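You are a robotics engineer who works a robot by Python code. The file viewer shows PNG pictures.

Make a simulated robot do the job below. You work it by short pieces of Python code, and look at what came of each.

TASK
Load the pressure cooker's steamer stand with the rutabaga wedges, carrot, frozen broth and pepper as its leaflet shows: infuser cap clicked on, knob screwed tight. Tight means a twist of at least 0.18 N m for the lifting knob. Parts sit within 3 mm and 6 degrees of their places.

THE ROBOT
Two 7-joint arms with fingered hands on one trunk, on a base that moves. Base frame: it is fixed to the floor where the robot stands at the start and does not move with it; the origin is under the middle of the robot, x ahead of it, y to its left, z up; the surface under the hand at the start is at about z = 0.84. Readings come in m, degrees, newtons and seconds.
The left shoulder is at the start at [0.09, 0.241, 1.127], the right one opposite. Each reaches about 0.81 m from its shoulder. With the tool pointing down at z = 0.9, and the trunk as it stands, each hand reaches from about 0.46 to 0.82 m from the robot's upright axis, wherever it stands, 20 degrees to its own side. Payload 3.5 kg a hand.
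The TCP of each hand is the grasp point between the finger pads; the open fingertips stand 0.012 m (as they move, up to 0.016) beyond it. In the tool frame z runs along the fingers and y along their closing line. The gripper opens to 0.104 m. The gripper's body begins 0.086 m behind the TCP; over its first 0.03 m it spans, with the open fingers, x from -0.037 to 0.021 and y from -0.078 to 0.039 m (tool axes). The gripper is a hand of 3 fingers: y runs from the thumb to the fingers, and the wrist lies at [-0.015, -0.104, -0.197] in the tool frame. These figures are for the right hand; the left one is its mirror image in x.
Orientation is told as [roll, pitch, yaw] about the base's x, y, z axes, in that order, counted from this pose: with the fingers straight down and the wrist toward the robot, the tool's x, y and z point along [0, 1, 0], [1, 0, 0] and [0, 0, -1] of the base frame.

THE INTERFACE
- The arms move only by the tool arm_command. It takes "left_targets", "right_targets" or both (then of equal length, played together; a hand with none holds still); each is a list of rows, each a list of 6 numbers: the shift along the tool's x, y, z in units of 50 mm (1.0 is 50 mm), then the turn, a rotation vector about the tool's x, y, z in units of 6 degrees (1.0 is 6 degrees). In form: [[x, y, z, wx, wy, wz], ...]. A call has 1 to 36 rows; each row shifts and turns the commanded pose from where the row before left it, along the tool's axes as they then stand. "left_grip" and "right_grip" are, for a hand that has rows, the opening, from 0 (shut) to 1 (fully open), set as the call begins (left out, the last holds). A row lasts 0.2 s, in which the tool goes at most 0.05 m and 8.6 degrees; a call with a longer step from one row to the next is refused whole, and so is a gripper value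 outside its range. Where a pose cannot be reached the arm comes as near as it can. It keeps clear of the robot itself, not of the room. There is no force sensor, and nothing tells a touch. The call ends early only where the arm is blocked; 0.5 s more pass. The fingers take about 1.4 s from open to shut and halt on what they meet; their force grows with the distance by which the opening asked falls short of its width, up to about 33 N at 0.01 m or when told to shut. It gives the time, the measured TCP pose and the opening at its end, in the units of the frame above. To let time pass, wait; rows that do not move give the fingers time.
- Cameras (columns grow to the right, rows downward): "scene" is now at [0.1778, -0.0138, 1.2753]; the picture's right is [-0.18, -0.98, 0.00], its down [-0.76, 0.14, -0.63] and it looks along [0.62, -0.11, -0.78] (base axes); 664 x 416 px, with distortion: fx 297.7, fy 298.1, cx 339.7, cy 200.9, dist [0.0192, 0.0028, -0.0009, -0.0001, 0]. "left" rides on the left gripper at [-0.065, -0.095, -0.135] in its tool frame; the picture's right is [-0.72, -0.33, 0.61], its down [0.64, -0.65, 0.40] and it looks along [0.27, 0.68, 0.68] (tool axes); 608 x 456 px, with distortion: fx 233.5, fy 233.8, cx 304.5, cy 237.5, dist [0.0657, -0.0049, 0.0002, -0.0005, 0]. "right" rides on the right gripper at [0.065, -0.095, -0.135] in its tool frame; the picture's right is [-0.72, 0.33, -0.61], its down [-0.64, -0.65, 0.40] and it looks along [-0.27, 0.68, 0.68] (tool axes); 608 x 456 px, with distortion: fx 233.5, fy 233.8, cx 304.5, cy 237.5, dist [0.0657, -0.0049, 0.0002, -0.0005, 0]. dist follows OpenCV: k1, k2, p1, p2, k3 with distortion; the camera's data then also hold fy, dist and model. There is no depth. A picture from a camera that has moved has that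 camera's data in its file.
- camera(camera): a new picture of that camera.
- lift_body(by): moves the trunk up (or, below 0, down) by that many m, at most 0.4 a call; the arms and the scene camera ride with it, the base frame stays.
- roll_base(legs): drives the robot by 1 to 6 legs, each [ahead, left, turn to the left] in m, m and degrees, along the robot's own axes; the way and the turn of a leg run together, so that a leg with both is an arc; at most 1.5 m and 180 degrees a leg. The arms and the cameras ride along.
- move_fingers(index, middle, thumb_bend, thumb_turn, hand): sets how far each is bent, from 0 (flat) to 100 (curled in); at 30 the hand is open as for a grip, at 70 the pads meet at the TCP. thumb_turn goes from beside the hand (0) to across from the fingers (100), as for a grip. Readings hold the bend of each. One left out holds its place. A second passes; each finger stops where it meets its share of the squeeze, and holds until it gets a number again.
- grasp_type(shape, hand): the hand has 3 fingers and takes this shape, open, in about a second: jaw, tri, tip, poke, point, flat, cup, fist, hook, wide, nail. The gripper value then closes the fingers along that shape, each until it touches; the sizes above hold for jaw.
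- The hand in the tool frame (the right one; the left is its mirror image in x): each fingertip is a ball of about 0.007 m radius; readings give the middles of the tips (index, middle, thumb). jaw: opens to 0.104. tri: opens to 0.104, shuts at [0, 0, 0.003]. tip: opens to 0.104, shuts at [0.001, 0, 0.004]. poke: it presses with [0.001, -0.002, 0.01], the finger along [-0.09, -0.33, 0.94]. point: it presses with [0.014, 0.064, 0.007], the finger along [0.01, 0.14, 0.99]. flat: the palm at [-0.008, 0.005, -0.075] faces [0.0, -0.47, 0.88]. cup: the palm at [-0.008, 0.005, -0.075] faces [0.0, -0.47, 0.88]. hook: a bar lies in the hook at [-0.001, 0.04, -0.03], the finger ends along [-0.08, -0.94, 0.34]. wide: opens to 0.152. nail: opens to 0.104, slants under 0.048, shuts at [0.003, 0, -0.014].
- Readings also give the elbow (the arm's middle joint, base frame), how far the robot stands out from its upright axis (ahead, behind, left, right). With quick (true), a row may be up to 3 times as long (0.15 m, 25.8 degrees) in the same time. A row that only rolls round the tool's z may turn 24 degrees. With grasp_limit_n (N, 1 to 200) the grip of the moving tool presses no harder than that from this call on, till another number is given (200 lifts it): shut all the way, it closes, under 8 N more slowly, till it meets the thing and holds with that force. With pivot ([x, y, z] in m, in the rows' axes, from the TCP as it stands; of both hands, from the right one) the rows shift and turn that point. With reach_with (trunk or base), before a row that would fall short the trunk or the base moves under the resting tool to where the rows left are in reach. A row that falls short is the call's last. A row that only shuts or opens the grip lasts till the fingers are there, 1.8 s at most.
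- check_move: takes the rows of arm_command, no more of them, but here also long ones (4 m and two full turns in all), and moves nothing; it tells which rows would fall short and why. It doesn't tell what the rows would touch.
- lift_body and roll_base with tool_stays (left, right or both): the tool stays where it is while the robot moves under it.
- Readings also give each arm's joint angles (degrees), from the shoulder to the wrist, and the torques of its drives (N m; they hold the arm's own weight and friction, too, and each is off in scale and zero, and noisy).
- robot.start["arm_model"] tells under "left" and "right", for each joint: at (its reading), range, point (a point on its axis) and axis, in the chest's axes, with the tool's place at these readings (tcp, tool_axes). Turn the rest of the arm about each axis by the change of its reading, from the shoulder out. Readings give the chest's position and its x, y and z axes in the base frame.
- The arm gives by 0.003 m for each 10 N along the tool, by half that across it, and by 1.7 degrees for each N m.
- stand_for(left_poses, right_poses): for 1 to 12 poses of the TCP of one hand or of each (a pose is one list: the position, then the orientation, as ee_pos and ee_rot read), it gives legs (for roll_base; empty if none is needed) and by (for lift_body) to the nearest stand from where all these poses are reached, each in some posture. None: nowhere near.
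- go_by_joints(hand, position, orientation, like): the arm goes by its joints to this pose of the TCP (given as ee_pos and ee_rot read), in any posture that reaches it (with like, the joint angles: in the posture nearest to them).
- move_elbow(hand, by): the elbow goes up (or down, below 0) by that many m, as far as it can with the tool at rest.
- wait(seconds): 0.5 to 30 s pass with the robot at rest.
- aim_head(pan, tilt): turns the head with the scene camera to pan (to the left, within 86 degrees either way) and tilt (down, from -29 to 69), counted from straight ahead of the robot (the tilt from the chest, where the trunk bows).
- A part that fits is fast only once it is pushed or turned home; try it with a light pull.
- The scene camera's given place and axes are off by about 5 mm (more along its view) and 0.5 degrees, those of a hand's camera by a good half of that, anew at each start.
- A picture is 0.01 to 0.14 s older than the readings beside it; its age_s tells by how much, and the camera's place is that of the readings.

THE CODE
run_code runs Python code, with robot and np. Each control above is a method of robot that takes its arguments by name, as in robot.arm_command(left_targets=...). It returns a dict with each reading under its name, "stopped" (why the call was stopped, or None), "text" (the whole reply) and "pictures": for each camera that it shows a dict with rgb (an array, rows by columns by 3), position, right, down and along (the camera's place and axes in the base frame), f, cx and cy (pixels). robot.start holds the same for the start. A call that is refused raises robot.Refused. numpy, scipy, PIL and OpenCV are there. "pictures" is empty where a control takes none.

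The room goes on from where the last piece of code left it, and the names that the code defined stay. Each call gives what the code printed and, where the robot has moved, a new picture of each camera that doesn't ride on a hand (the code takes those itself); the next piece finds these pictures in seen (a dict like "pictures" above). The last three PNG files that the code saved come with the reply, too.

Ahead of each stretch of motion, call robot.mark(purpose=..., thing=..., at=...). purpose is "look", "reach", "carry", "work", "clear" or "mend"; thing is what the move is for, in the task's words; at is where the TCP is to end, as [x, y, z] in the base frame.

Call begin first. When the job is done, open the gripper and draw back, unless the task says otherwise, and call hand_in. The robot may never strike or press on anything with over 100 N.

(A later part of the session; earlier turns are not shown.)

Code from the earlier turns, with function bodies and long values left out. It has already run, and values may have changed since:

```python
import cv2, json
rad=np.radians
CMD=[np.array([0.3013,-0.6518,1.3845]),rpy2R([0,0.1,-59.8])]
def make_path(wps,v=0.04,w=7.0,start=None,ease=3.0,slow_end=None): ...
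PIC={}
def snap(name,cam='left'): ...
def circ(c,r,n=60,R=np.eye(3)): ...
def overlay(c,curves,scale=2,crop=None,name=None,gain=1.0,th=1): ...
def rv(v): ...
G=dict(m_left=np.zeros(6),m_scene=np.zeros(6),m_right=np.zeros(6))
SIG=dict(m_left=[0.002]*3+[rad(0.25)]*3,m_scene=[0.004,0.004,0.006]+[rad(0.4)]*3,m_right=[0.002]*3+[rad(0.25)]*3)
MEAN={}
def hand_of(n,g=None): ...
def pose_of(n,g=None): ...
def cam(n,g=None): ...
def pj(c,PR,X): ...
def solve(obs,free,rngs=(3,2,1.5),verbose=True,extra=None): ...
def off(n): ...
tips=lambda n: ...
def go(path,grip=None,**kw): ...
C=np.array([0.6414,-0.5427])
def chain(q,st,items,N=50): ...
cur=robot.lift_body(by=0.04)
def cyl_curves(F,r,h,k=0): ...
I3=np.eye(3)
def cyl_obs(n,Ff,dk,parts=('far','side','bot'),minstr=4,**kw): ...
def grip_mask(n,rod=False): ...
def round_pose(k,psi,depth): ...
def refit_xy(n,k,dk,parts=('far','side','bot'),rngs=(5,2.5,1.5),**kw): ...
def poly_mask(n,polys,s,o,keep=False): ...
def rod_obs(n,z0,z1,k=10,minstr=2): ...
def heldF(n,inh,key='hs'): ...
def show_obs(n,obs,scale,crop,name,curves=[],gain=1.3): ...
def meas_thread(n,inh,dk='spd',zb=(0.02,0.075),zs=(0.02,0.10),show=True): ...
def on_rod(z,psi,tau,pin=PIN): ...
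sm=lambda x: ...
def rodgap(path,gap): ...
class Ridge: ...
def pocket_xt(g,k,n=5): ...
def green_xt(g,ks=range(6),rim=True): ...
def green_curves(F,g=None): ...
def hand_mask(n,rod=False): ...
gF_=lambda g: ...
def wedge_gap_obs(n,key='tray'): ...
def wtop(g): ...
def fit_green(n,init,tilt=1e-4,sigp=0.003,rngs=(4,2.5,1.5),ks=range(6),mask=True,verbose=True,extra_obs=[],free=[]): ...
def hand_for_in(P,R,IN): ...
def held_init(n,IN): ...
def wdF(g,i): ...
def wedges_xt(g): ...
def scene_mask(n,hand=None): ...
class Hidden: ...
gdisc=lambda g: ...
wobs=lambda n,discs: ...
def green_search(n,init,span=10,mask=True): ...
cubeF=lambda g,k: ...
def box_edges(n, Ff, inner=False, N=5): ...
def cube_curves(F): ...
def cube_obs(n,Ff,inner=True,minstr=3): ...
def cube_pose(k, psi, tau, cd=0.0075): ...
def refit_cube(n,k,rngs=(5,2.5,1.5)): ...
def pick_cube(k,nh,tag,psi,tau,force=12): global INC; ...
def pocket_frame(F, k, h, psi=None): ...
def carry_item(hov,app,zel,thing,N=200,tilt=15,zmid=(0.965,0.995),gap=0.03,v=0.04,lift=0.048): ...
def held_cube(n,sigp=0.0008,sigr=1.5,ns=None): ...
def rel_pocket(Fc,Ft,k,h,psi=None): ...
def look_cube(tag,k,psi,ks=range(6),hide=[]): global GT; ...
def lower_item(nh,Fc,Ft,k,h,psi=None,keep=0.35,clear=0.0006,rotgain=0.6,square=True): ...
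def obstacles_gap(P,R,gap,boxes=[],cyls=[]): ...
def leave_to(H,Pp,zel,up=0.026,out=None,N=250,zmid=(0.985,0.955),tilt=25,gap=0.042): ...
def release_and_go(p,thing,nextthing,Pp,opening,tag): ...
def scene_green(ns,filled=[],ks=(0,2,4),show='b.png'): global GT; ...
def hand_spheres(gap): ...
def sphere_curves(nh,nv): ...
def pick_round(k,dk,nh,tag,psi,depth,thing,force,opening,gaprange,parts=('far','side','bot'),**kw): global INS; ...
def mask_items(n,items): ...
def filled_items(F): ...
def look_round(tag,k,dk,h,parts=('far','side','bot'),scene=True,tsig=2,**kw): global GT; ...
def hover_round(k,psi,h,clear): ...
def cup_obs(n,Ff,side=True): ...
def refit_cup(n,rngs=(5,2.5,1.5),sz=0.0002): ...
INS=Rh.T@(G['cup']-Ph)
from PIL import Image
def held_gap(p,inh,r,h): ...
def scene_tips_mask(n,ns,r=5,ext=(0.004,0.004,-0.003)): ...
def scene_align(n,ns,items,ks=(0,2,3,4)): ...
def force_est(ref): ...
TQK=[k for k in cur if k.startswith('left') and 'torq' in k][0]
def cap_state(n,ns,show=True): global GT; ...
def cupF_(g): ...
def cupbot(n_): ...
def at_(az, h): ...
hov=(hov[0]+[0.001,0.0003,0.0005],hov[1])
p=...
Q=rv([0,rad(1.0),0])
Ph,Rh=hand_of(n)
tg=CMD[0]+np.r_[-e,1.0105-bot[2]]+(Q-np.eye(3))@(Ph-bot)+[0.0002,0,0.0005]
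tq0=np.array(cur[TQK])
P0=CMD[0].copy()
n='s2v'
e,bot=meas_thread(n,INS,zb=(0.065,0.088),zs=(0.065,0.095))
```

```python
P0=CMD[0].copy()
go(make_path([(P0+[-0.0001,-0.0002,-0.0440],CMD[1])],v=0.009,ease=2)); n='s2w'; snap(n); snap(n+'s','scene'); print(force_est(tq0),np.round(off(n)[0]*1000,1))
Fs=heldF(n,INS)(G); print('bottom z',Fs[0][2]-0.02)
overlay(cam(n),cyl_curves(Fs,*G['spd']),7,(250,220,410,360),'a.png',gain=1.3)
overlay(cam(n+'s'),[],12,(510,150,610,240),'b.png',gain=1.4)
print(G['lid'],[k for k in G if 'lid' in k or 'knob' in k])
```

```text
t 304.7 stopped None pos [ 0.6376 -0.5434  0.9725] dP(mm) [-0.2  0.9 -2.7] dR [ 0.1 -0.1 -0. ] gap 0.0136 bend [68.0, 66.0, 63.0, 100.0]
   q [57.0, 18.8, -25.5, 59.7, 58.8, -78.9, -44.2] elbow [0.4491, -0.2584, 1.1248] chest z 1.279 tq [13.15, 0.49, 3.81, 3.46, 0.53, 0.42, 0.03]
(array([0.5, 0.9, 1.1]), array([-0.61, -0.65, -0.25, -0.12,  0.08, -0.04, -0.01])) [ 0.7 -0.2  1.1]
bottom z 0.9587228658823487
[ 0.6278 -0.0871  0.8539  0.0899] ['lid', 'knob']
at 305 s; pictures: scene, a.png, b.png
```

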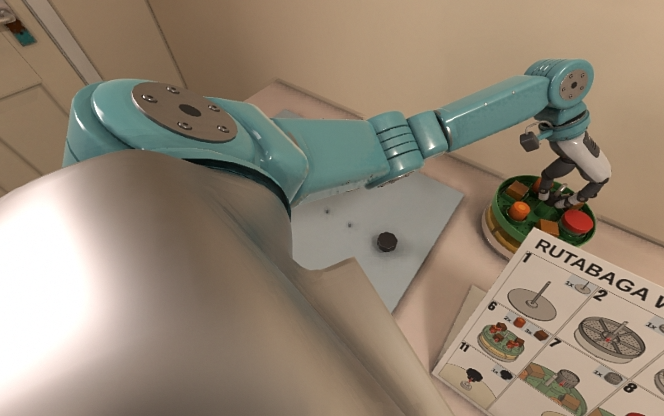

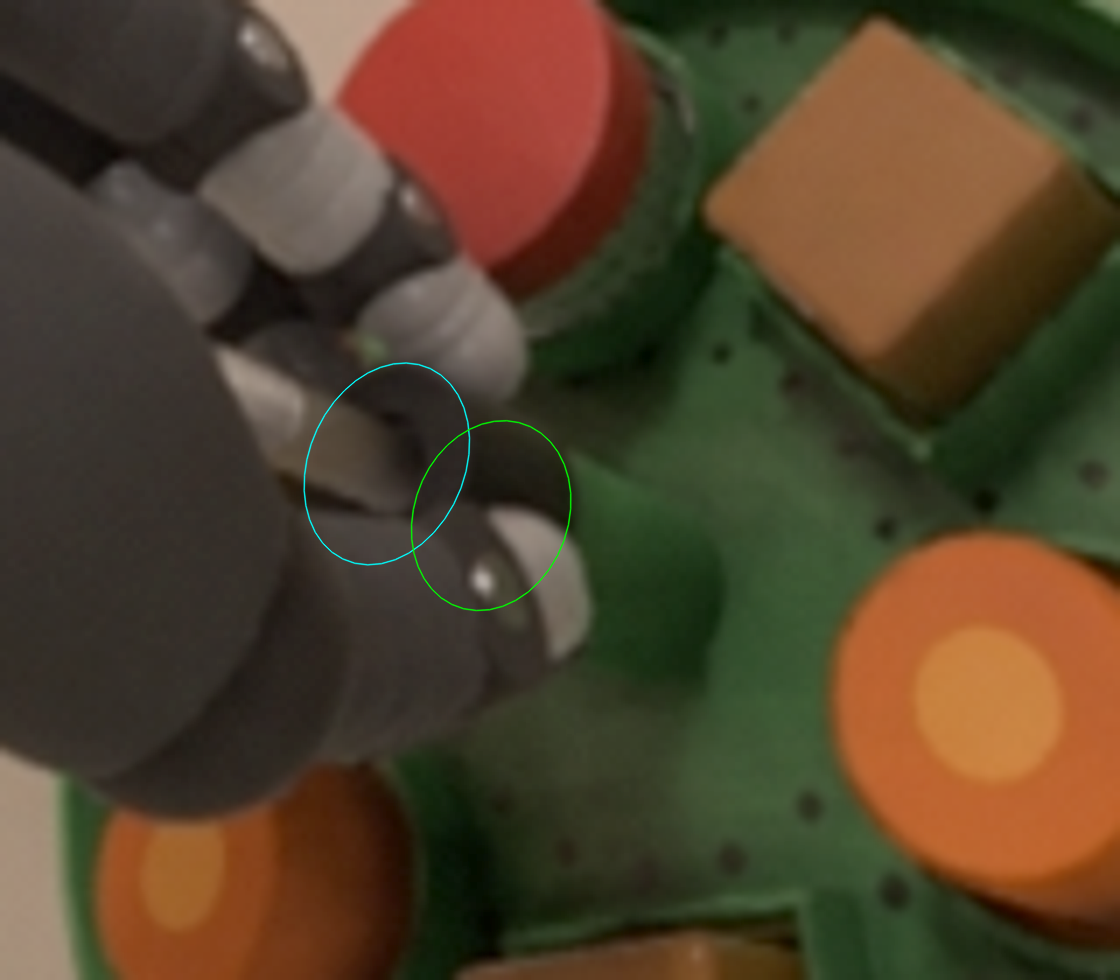

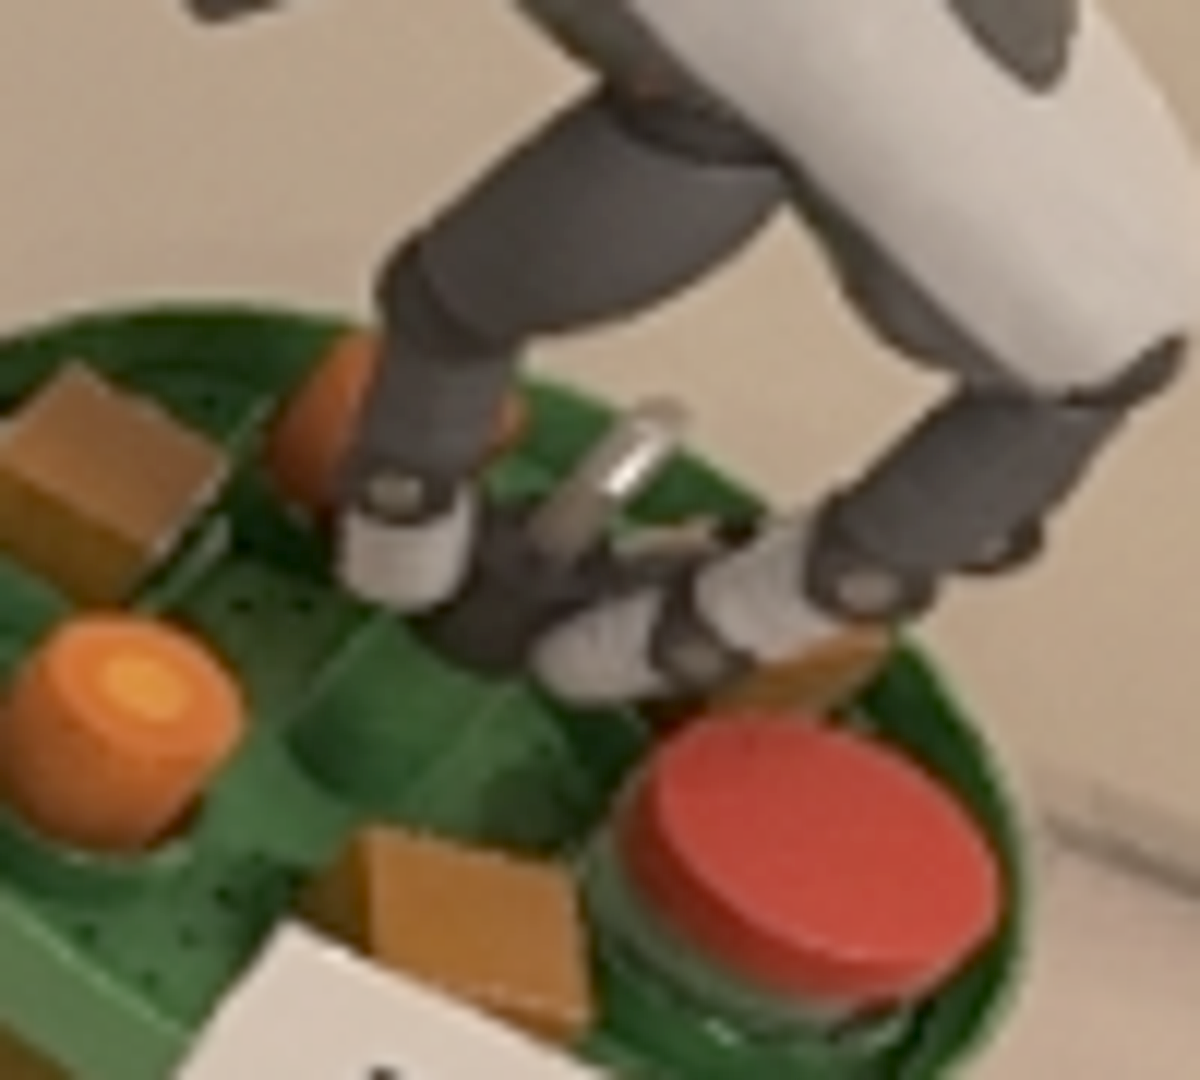

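```python
def views_of(X,r=0.03,camname='left'):
    out=[]
    for n,c in PIC.items():
        if c.get('cam')!=camname: continue
        try: P,R=pose_of(n)
        except Exception: continue
        d=(X-P)@R
        if d[2]<0.05: continue
        u=pj(c,(P,R),X)[0]; H_,W_=c['rgb'].shape[:2]
        if 15<u[0]<W_-15 and 15<u[1]<H_-15 and np.hypot(d[0],d[1])/d[2]<1.6:
            out.append((round(float(np.linalg.norm(d)),3),n,int(u[0]),int(u[1])))
    return sorted(out)
def montage(vs,X,name,half=0.035,size=300,gain=1.4,cols=5,curves=[]):
    ims=[]
    for d,n,u,v in vs:
        P,R=pose_of(n); z=((X-P)@R)[2]; h=int(np.ceil(half*PIC[n]['f']/z)); sc=max(1,int(np.ceil(size/(2*h))))
        H_,W_=PIC[n]['rgb'].shape[:2]; x0=min(max(0,u-h),W_-2*h); y0=min(max(0,v-h),H_-2*h)
        im=overlay(cam(n),curves,sc,(x0,y0,x0+2*h,y0+2*h),None,gain); im=cv2.resize(im,(size,size),interpolation=cv2.INTER_AREA); cv2.putText(im,n,(3,15),0,0.55,(255,255,0),1); ims.append(im)
    while len(ims)%cols: ims.append(np.zeros((size,size,3),np.uint8))
    Image.fromarray(np.vstack([np.hstack(ims[i:i+cols]) for i in range(0,len(ims),cols)])).save(name)
XL=np.r_[G['lid'][:2],0.862]; vs=views_of(XL); print(vs[:30]); montage(vs[:15],XL,'a.png',0.025)
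XK=np.r_[G['knob'][:2],0.87]; vk=views_of(XK); print(vk[:30]); montage(vk[:15],XK,'b.png',0.03,gain=2)
```

```text
[(0.272, 'sg', 190, 410), (0.273, 'sp', 190, 410), (0.292, 's0', 230, 407), (0.304, 'a2', 310, 170), (0.305, 'a3', 311, 171), (0.34, 'a1', 333, 196), (0.344, 'og', 171, 381), (0.344, 'op', 170, 382), (0.346, 'pp', 248, 195), (0.347, 'pg', 248, 195), (0.362, 'o0', 206, 380), (0.362, 'p0', 268, 210), (0.369, 'fg', 481, 102), (0.37, 'fp', 480, 102), (0.388, 'bg', 281, 146), (0.389, 'bp', 281, 146), (0.389, 'kg', 195, 199), (0.389, 'kp', 195, 198), (0.4, 'dp', 361, 110), (0.401, 'dg', 361, 110), (0.405, 'f0', 481, 137), (0.409, 'k0', 219, 210), (0.413, 'b2', 304, 165), (0.433, 'd2', 373, 137), (0.453, 'eg', 368, 90), (0.453, 'ep', 368, 90), (0.48, 'e0', 374, 120), (0.518, 'ed', 36, 279), (0.519, 'fd', 31, 281), (0.519, 'fr', 30, 281)]
[(0.108, 'cg', 499, 374), (0.108, 'cp', 499, 373), (0.161, 'c2', 530, 378), (0.177, 'tg', 496, 206), (0.177, 'tp', 497, 206), (0.188, 'ng', 303, 358), (0.188, 'np', 303, 358), (0.209, 't0', 505, 232), (0.213, 'n0', 350, 364), (0.237, 's2g', 283, 202), (0.237, 's2p', 284, 202), (0.254, 'cpg', 240, 246), (0.255, 'cpp', 240, 246), (0.256, 's2h', 301, 216), (0.27, 'ch_', 259, 254), (0.28, 'lg', 155, 284), (0.28, 'lp', 155, 284), (0.282, 'sg', 291, 151), (0.282, 'sp', 291, 151), (0.3, 's0', 313, 171), (0.304, 'l0', 191, 294), (0.312, 'og', 273, 174), (0.312, 'op', 273, 174), (0.332, 'o0', 295, 190), (0.342, 'kg', 367, 114), (0.342, 'kp', 368, 114), (0.354, 'mg', 211, 236), (0.354, 'mp', 211, 236), (0.365, 'k0', 379, 138), (0.37, 'm0', 235, 246)]
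at 305 s; pictures: a.png, b.png
```

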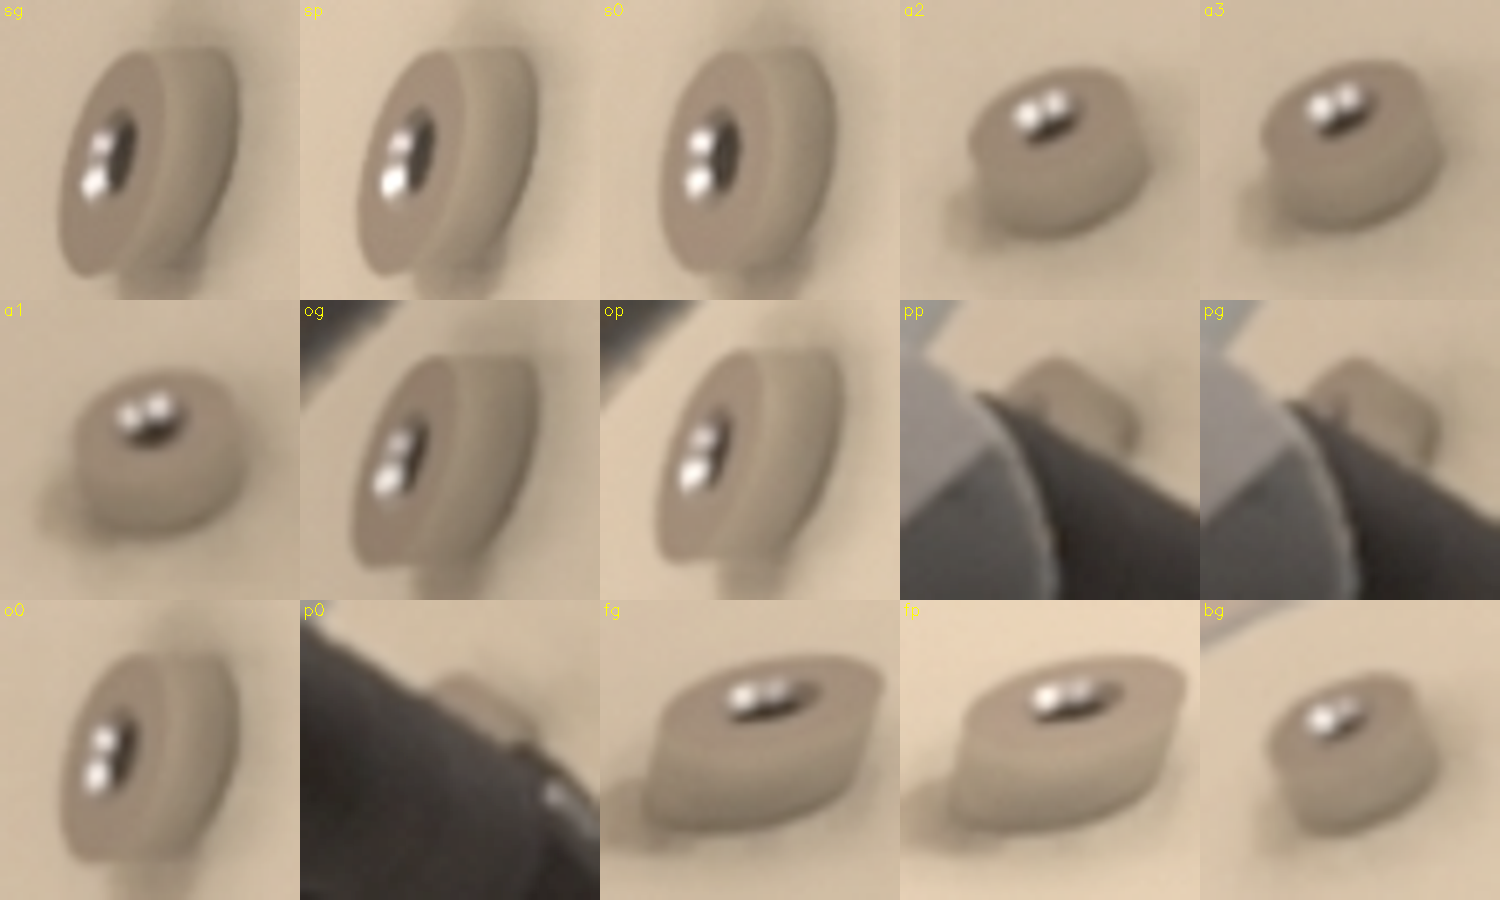

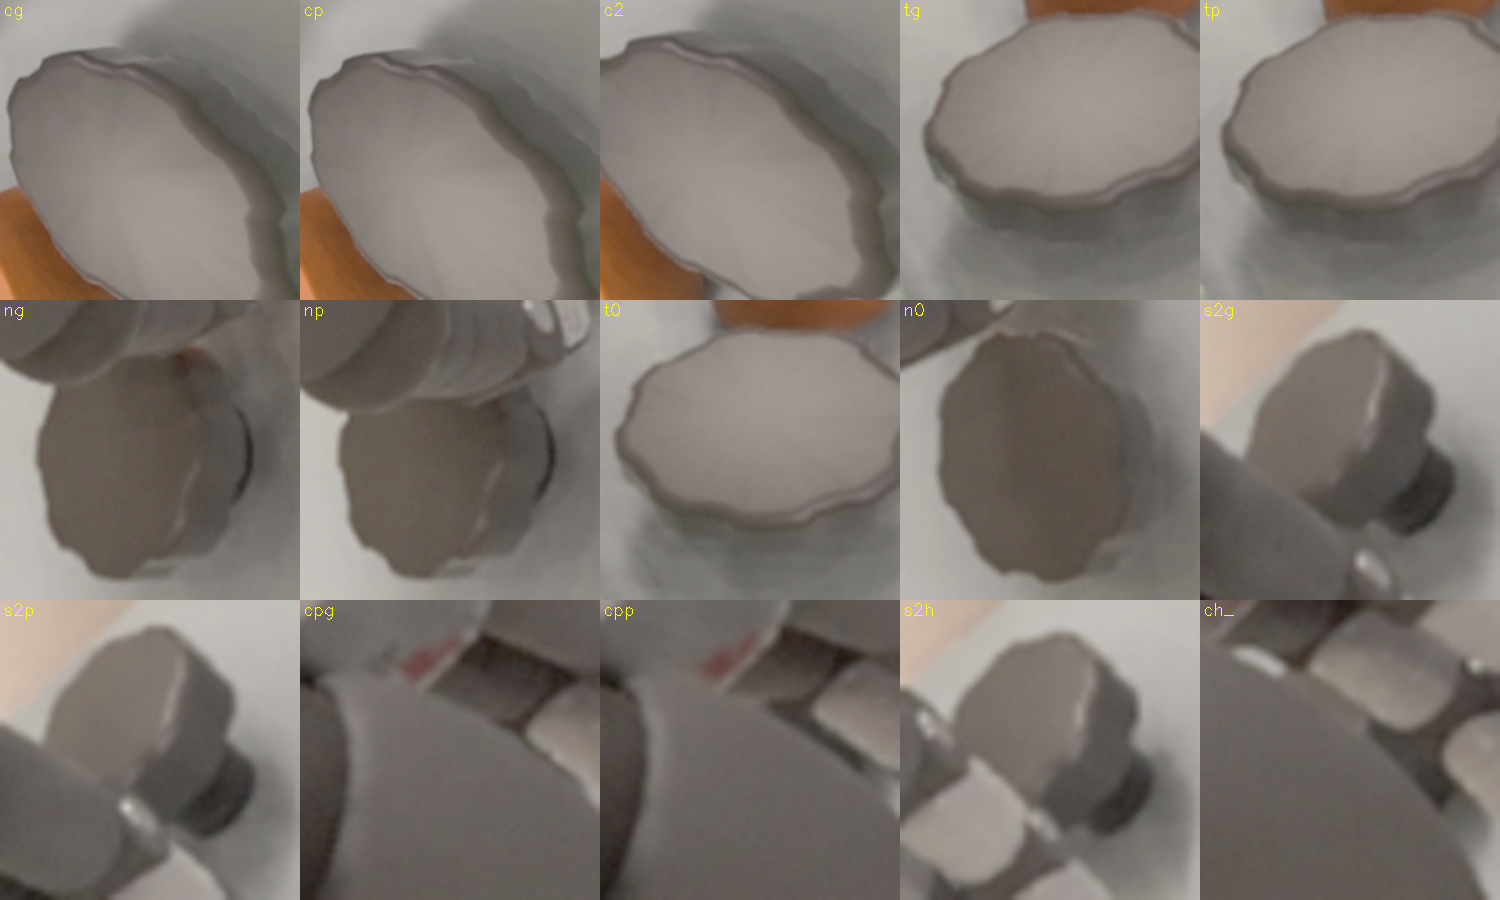

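```python
G['lh']=np.array([0.6278,-0.0871,0.8695]); G['lhd']=np.array([0.0135,0.0155]); SIG['lh']=[0.004]*3; SIG['lhd']=[0.002,0.003]; MEAN['lh']=G['lh'].copy(); MEAN['lhd']=G['lhd'].copy()
ns_=['sp','s0','a2','a1','o0','fp','bg']
for n in ns_: PIC[n].pop('mask',None)
o=sum([cyl_obs(n,lambda g:(g['lh'],I3),'lhd',minstr=3) for n in ns_],[])
solve(o,['lh','lhd'],rngs=(3,2,1.5),verbose=True); SIG.pop('lh'); SIG.pop('lhd')
montage([v for v in vs if v[1] in ns_],XL,'a.png',0.025,curves=cyl_curves((G['lh'],I3),*G['lhd']),cols=4,size=350)
G['kn']=np.array([0.4606,-0.2904,0.884]); G['knd']=np.array([0.0205,0.013]); SIG['kn']=[0.004]*3; SIG['knd']=[0.002,0.003]; MEAN['kn']=G['kn'].copy(); MEAN['knd']=G['knd'].copy()
G['kst']=np.array([0.0095]); SIG['kst']=[0.002]; MEAN['kst']=G['kst'].copy()
ns_=['n0','tp','t0','s2h','s2p','sp','s0','op','kp','l0','mp','pg']
vk=views_of(XK)
montage([v for v in vk if v[1] in ns_],XK,'b.png',0.036,gain=2,curves=cyl_curves((G['kn'],I3),*G['knd'])+[(circ(np.r_[G['kn'][:2],0.852],0.0095),4)],cols=4,size=350)
```

```text
sp/lhd:28,0.23 s0/lhd:32,0.22 a2/lhd:31,0.41 a1/lhd:29,0.51 o0/lhd:33,0.18 fp/lhd:32,0.38 bg/lhd:31,0.21
lh [ 0.6284 -0.0875  0.8692] +- [0.0001 0.0001 0.0001]
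lhd [0.014  0.0131] +- [0.     0.0001]
at 305 s; pictures: a.png, b.png
```

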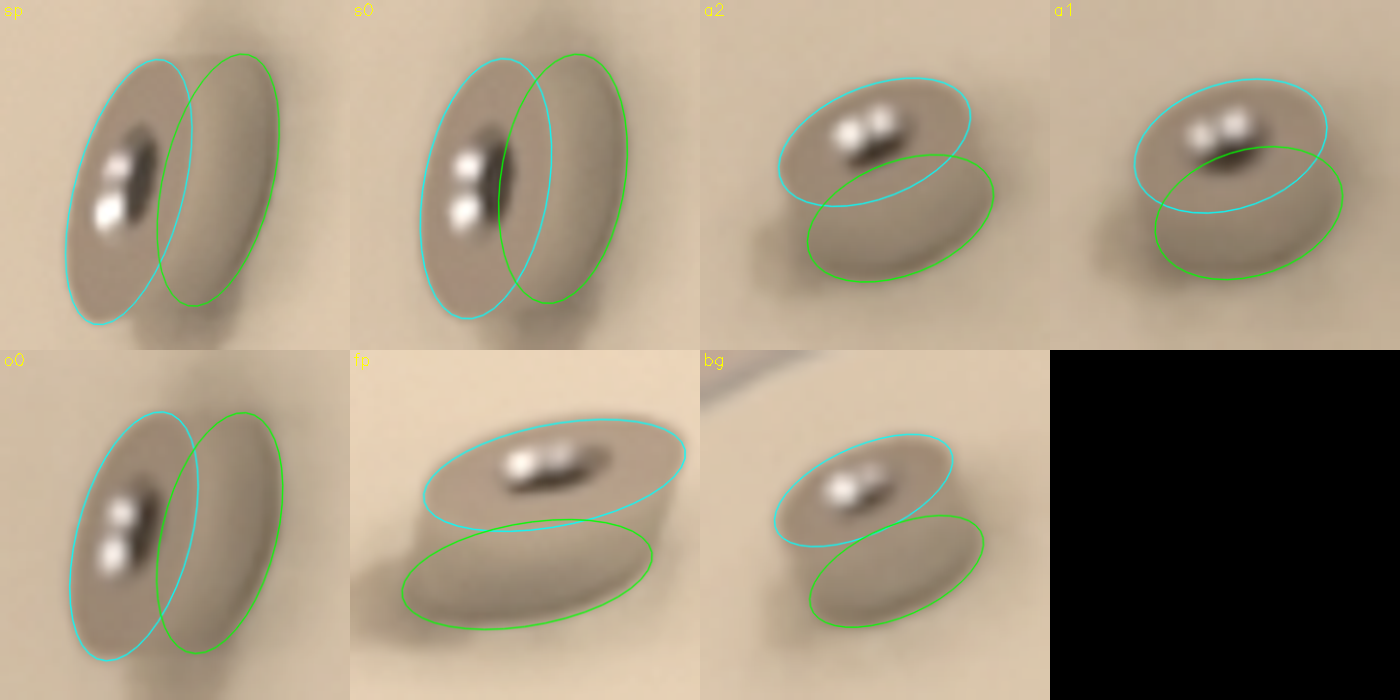

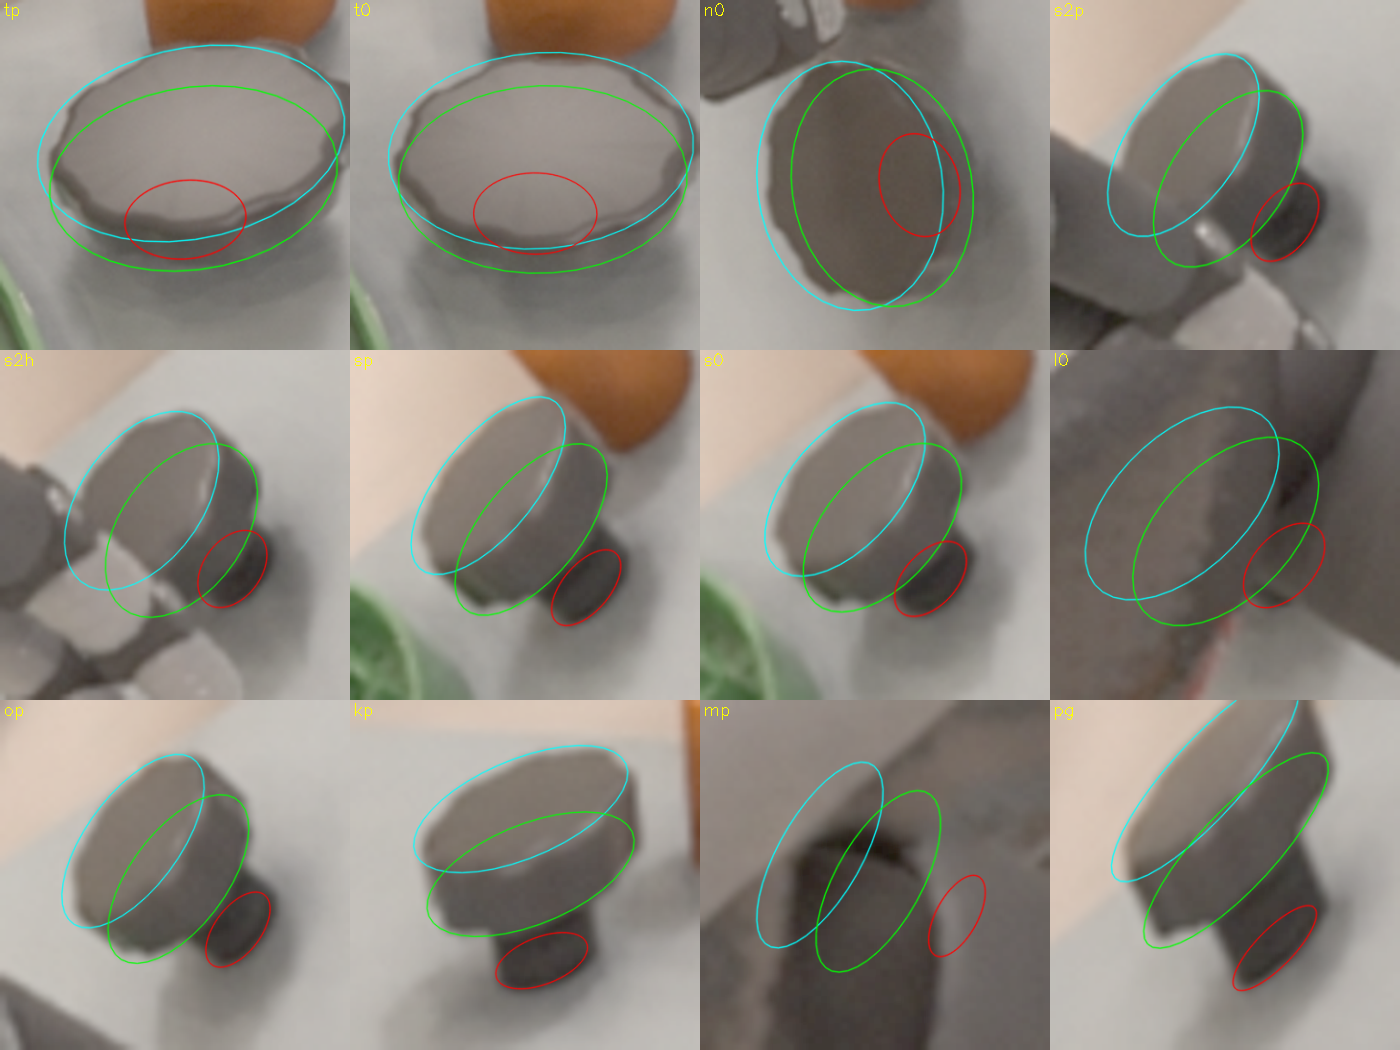

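```python
Pp,Rp=round_pose('lh',-90,0.0012); H=(Pp+[0,0,0.028],Rp)
p=leave_to(H,Pp,1.12,up=0.036,out=[np.array([-0.002,0.012,0.058]),np.array([-0.003,0.06,0.062])],zmid=(1.01,0.955),gap=0.042,tilt=15)
print(np.round([a[0] for a in p],3))
```

```text
cost 19.0 rows 17 [  6.  56.  17.  62.  88. -89. -90.] m23 step 7 leaf 0.176 Ez 1.108 [0 0 0 0 0 0 0 0 0 0]
rod gap [ 15  15  17  18  45  73 102 135 169 203] z [0.982 1.001 1.03  1.037 1.036 1.029 1.02  1.009 0.997 0.982 0.966 0.951 0.935 0.92  0.907 0.899 0.896]
reach 17 rows end [  6.  56.  17.  62.  88. -89. -90.] margin 23 (j6) err 0.000 arm-leaflet 0.176 hand-leaflet 0.153 elbow zmin 1.10 elbow r 0.43 min|j6| 79
[[ 0.638 -0.544  0.982]
 [ 0.638 -0.544  1.001]
 [ 0.636 -0.536  1.03 ]
 [ 0.635 -0.499  1.037]
 [ 0.634 -0.461  1.036]
 [ 0.634 -0.423  1.029]
 [ 0.633 -0.386  1.02 ]
 [ 0.632 -0.35   1.009]
 [ 0.631 -0.313  0.997]
 [ 0.63  -0.278  0.982]
 [ 0.63  -0.244  0.966]
 [ 0.629 -0.209  0.951]
 [ 0.628 -0.174  0.935]
 [ 0.628 -0.139  0.92 ]
 [ 0.627 -0.11   0.907]
 [ 0.627 -0.092  0.899]
 [ 0.626 -0.087  0.896]]
at 305 s; pictures: none, as the robot has not moved
```

```python
release_and_go(p,'second spacer','lid',Pp,0.40,'s2w')
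n='lh0'; snap(n); snap('lh0s','scene'); grip_mask(n); refit_xy(n,'lh','lhd',minstr=3)
overlay(cam(n),cyl_curves((G['lh'],I3),*G['lhd'])+tips(n)+[(circ(np.r_[G['lh'][:2],0.854],0.09,90),4)],3,(180,120,560,456),'a.png',gain=1.1)
overlay(cam('lh0s'),[(circ(np.r_[C,0.9785],0.0106),0)],10,(475,160,610,270),'b.png',gain=1.3)
overlay(cam('s2wr'),[],7,(250,220,410,360),'c.png',gain=1.5)
```

```text
t 306.2 stopped None pos [ 0.6376 -0.5434  0.9728] dP(mm) [-0.2  0.9 -2.4] dR [-0.  -0.1  0. ] gap 0.0413 bend [54.0, 54.0, 54.0, 100.0]
   q [57.0, 18.8, -25.5, 59.7, 58.8, -78.9, -44.2] elbow [0.4491, -0.2584, 1.1248] chest z 1.279 tq [13.33, 1.32, 4.05, 3.6, 0.51, 0.39, 0.05]
t 310.1 stopped None pos [ 0.6249 -0.0862  0.895 ] dP(mm) [-1.5  0.3 -1. ] dR [-0.1  0.1 -0.1] gap 0.0412 bend [54.0, 54.0, 54.0, 100.0]
   q [6.1, 55.5, 17.8, 62.0, 87.9, -88.9, -90.1] elbow [0.3623, -0.0014, 1.1136] chest z 1.2791 tq [4.1, 11.81, 5.17, 2.62, 0.57, -0.04, 0.1]
lh shift mm [-0.2 -0.6  0. ] n 19 rms 0.18
at 310 s; pictures: scene, a.png, b.png, c.png
```

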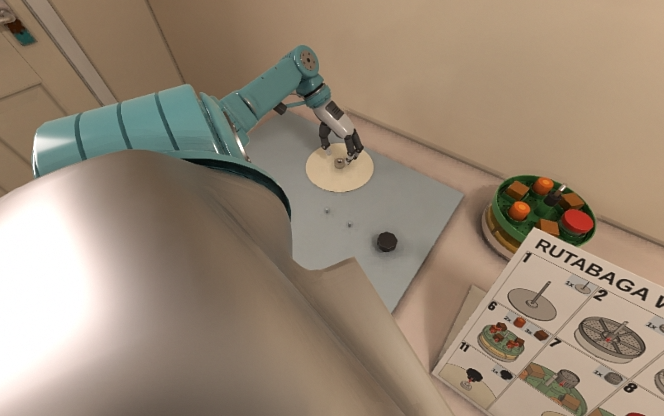

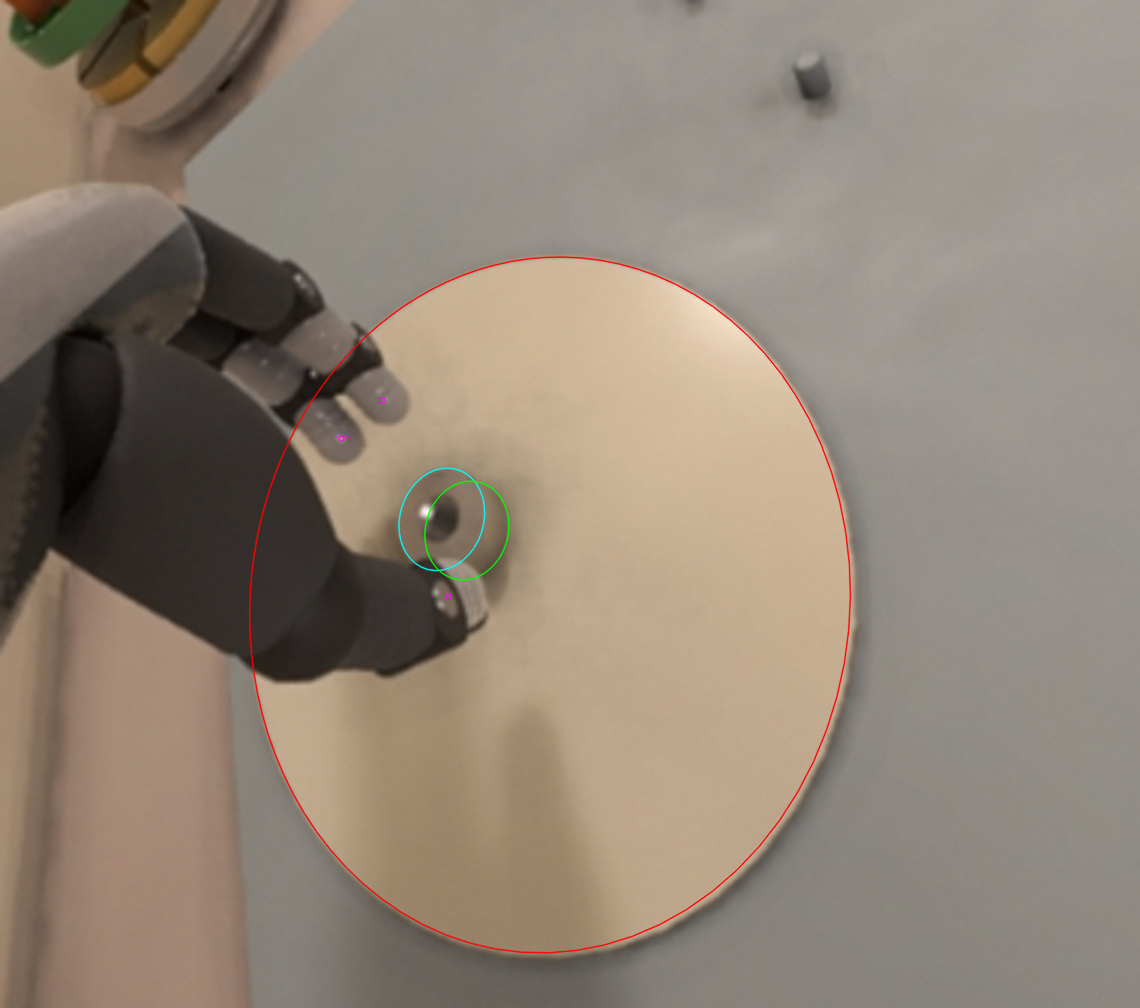

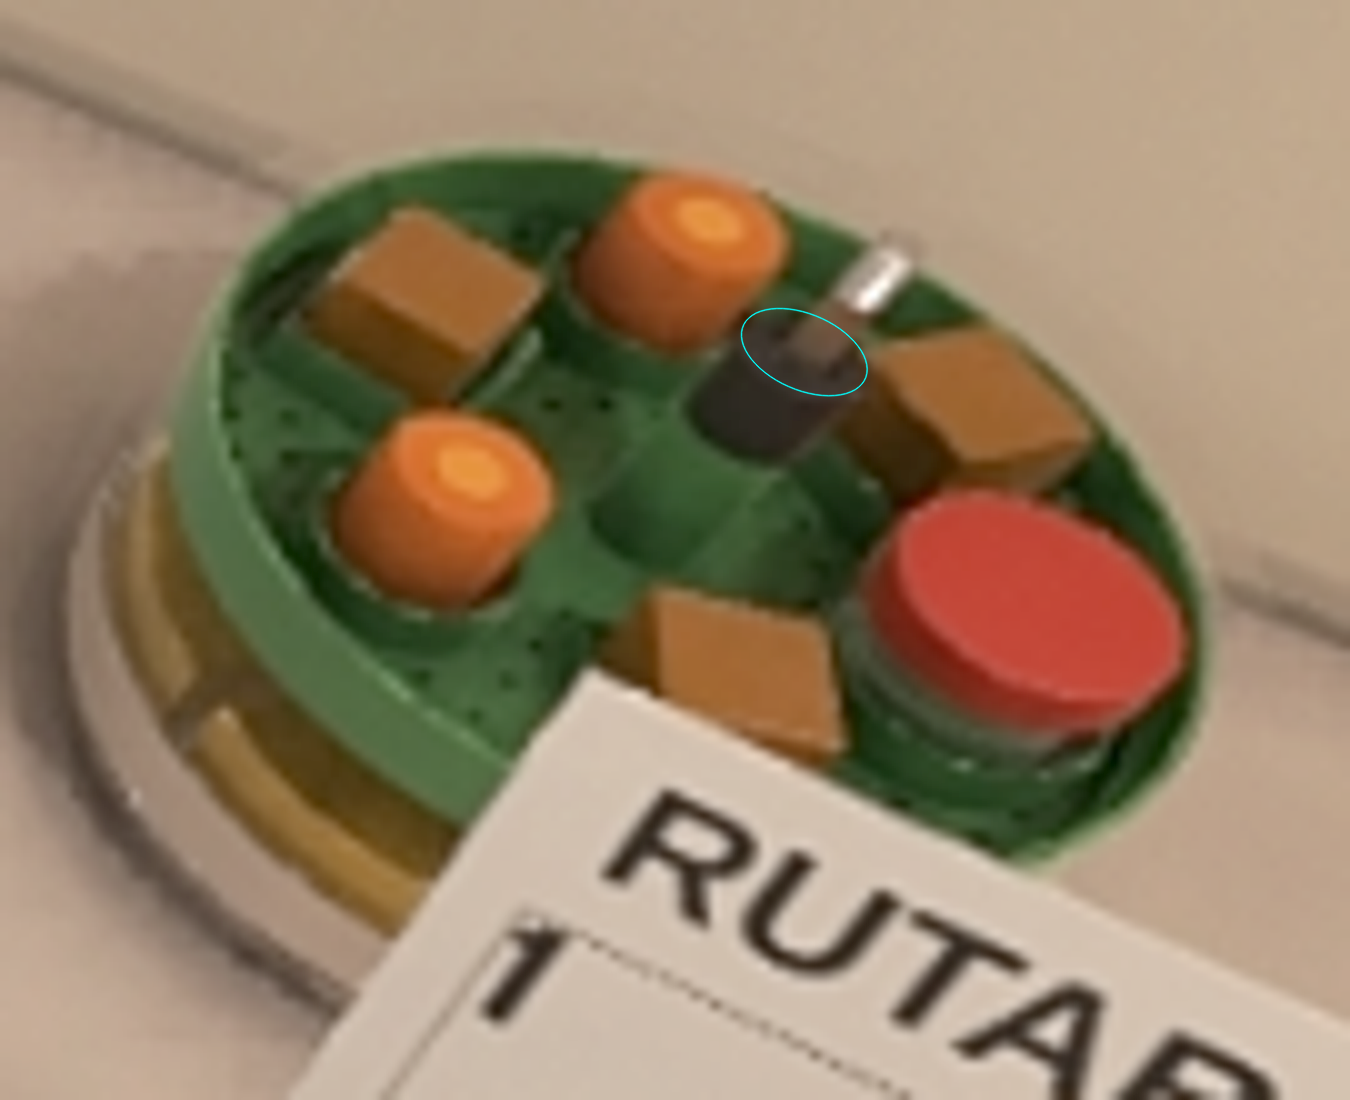

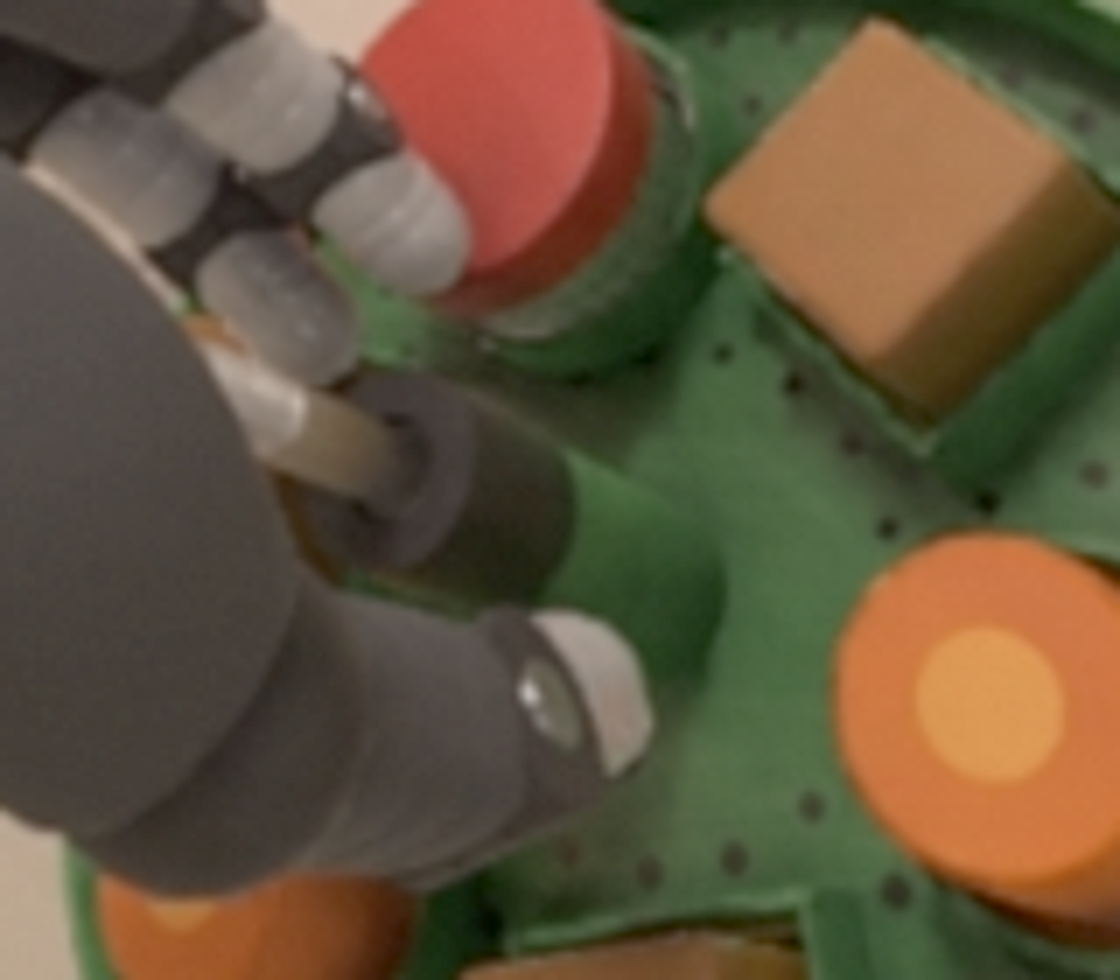

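```python
def shift_between(a,b,box):
    x0,y0,x1,y1=box; A=cv2.cvtColor(PIC[a]['rgb'],cv2.COLOR_RGB2GRAY).astype(np.float32); B=cv2.cvtColor(PIC[b]['rgb'],cv2.COLOR_RGB2GRAY).astype(np.float32)
    m=np.zeros(A.shape,np.uint8); m[y0:y1,x0:x1]=1; W=np.eye(2,3,dtype=np.float32)
    cc,W=cv2.findTransformECC(A,B,W,cv2.MOTION_TRANSLATION,(3,100,1e-5),m,1); return np.round(W[:,2],2),round(cc,3)
print('wedge gap',shift_between('pgs','lh0s',(488,224,501,239)),'knob ref',shift_between('pgs','lh0s',(374,230,400,254)),'leaflet',shift_between('pgs','lh0s',(520,235,560,265)))
pick_round('lh','lhd','lh0','ld',-90,0.0012,'lid',14,0.40,(0.015,0.03),minstr=3)
```

```text
wedge gap (array([ 0.13, -0.46], dtype=float32), 0.967) knob ref (array([-0.04, -0.22], dtype=float32), 0.996) leaflet (array([ 0.24, -0.24], dtype=float32), 0.993)
t 311.2 stopped None pos [ 0.6276 -0.0884  0.8699] dP(mm) [ 0.7 -1.1  1.5] dR [-0.1  0.1 -0.1] gap 0.0413 bend [54.0, 54.0, 54.0, 100.0]
   q [9.2, 53.6, 14.9, 56.7, 86.3, -87.2, -94.1] elbow [0.3655, -0.0091, 1.1076] chest z 1.2792 tq [4.49, 10.7, 4.3, 1.8, 0.3, 0.0, -0.03]
lh shift mm [0.2 0.1 0.1] n 18 rms 0.37
grasp offset mm [-0.4  0.5 -0.9]
t 311.9 stopped None pos [ 0.6277 -0.0889  0.8704] dP(mm) [ 0.8 -1.6  2. ] dR [-0.2  0.1 -0.1] gap 0.0273 bend [58.0, 60.0, 59.0, 100.0]
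   q [9.2, 53.6, 14.9, 56.8, 86.4, -87.2, -94.0] elbow [0.3655, -0.0091, 1.1076] chest z 1.2791 tq [3.7, 11.32, 4.07, 1.76, -0.06, 0.03, -0.01]
[[-0.0068, 0.0218, 0.0047], [0.0112, 0.0198, 0.0043], [-0.0004, -0.0221, 0.0035]]
lh shift mm [-0.1  0.3  0. ] n 18 rms 0.25
in hand [ 0.0014 -0.0001 -0.0001]
at 312 s; pictures: scene, a.png, b.png
```

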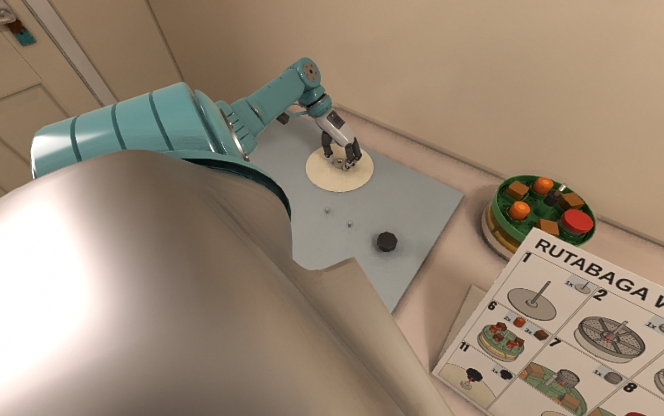

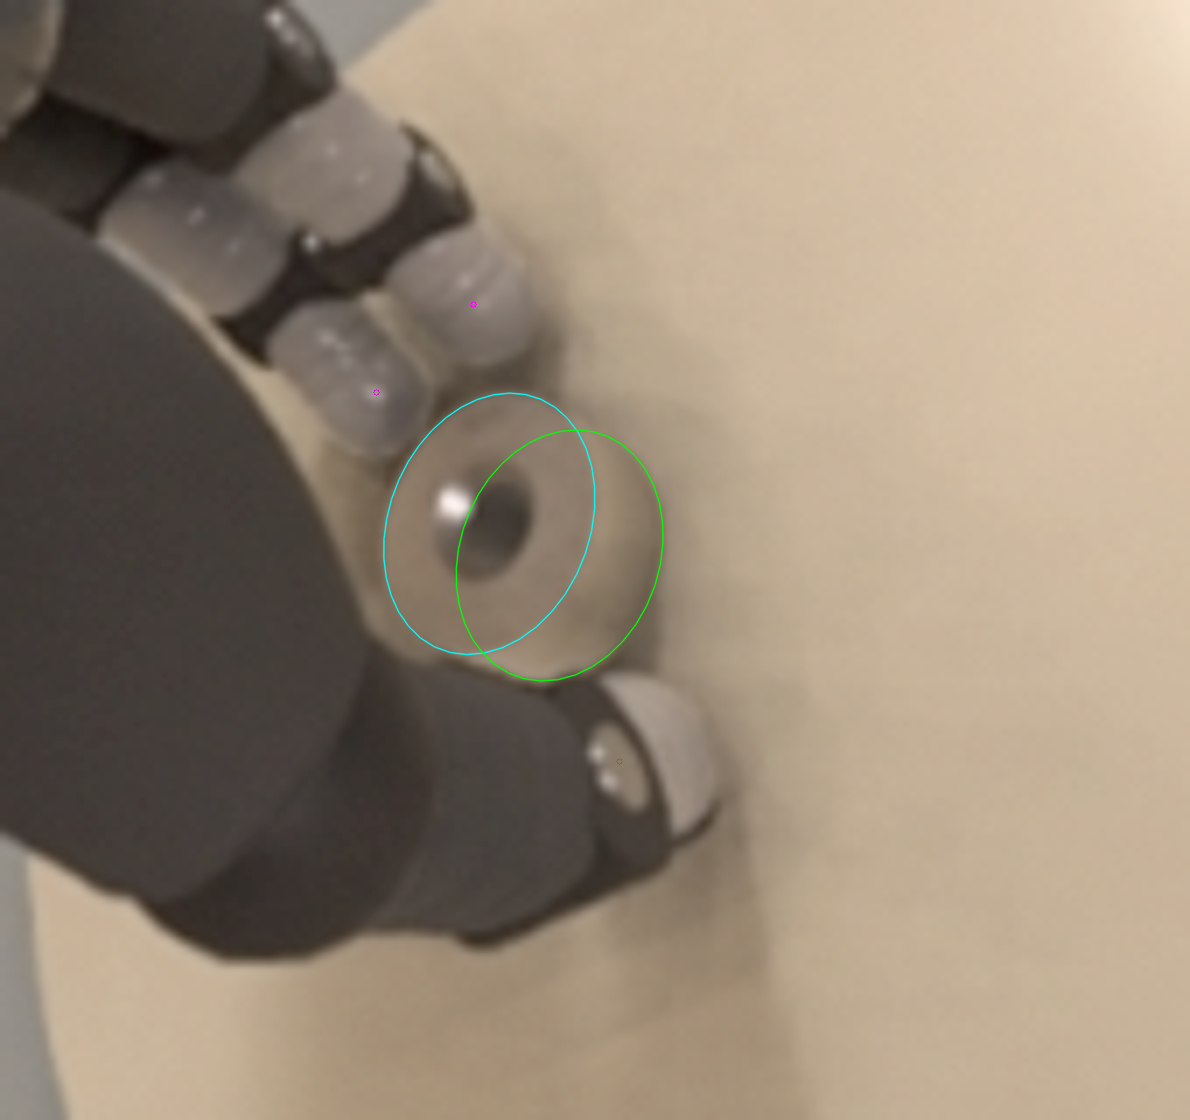

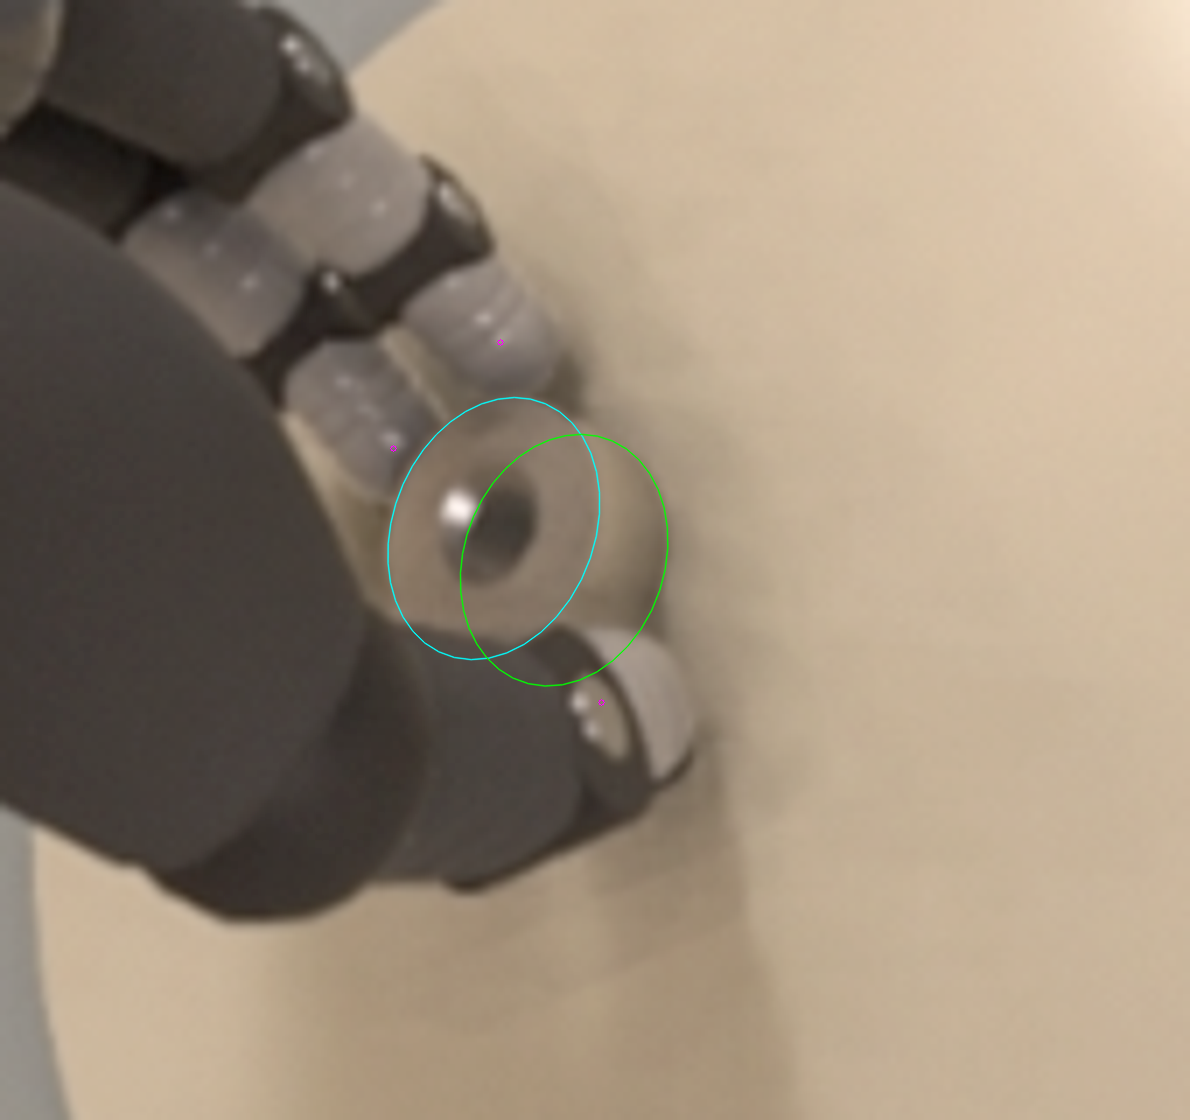

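```python
r=robot.camera(camera='left'); print({k:r[k] for k in r if k.startswith('left') and ('gap' in k or 'tips' in k or 'bend' in k or 'torq' in k or 'ee_pos' in k)}); print(r['text'][:1500])
snap('ld2'); n='ld2'
overlay(cam(n),cyl_curves((G['lh'],I3),*G['lhd'])[:1],8,(260,230,380,350),'a.png',gain=1.2)
```

```text
{}
taken
at 312 s; pictures: a.png
```

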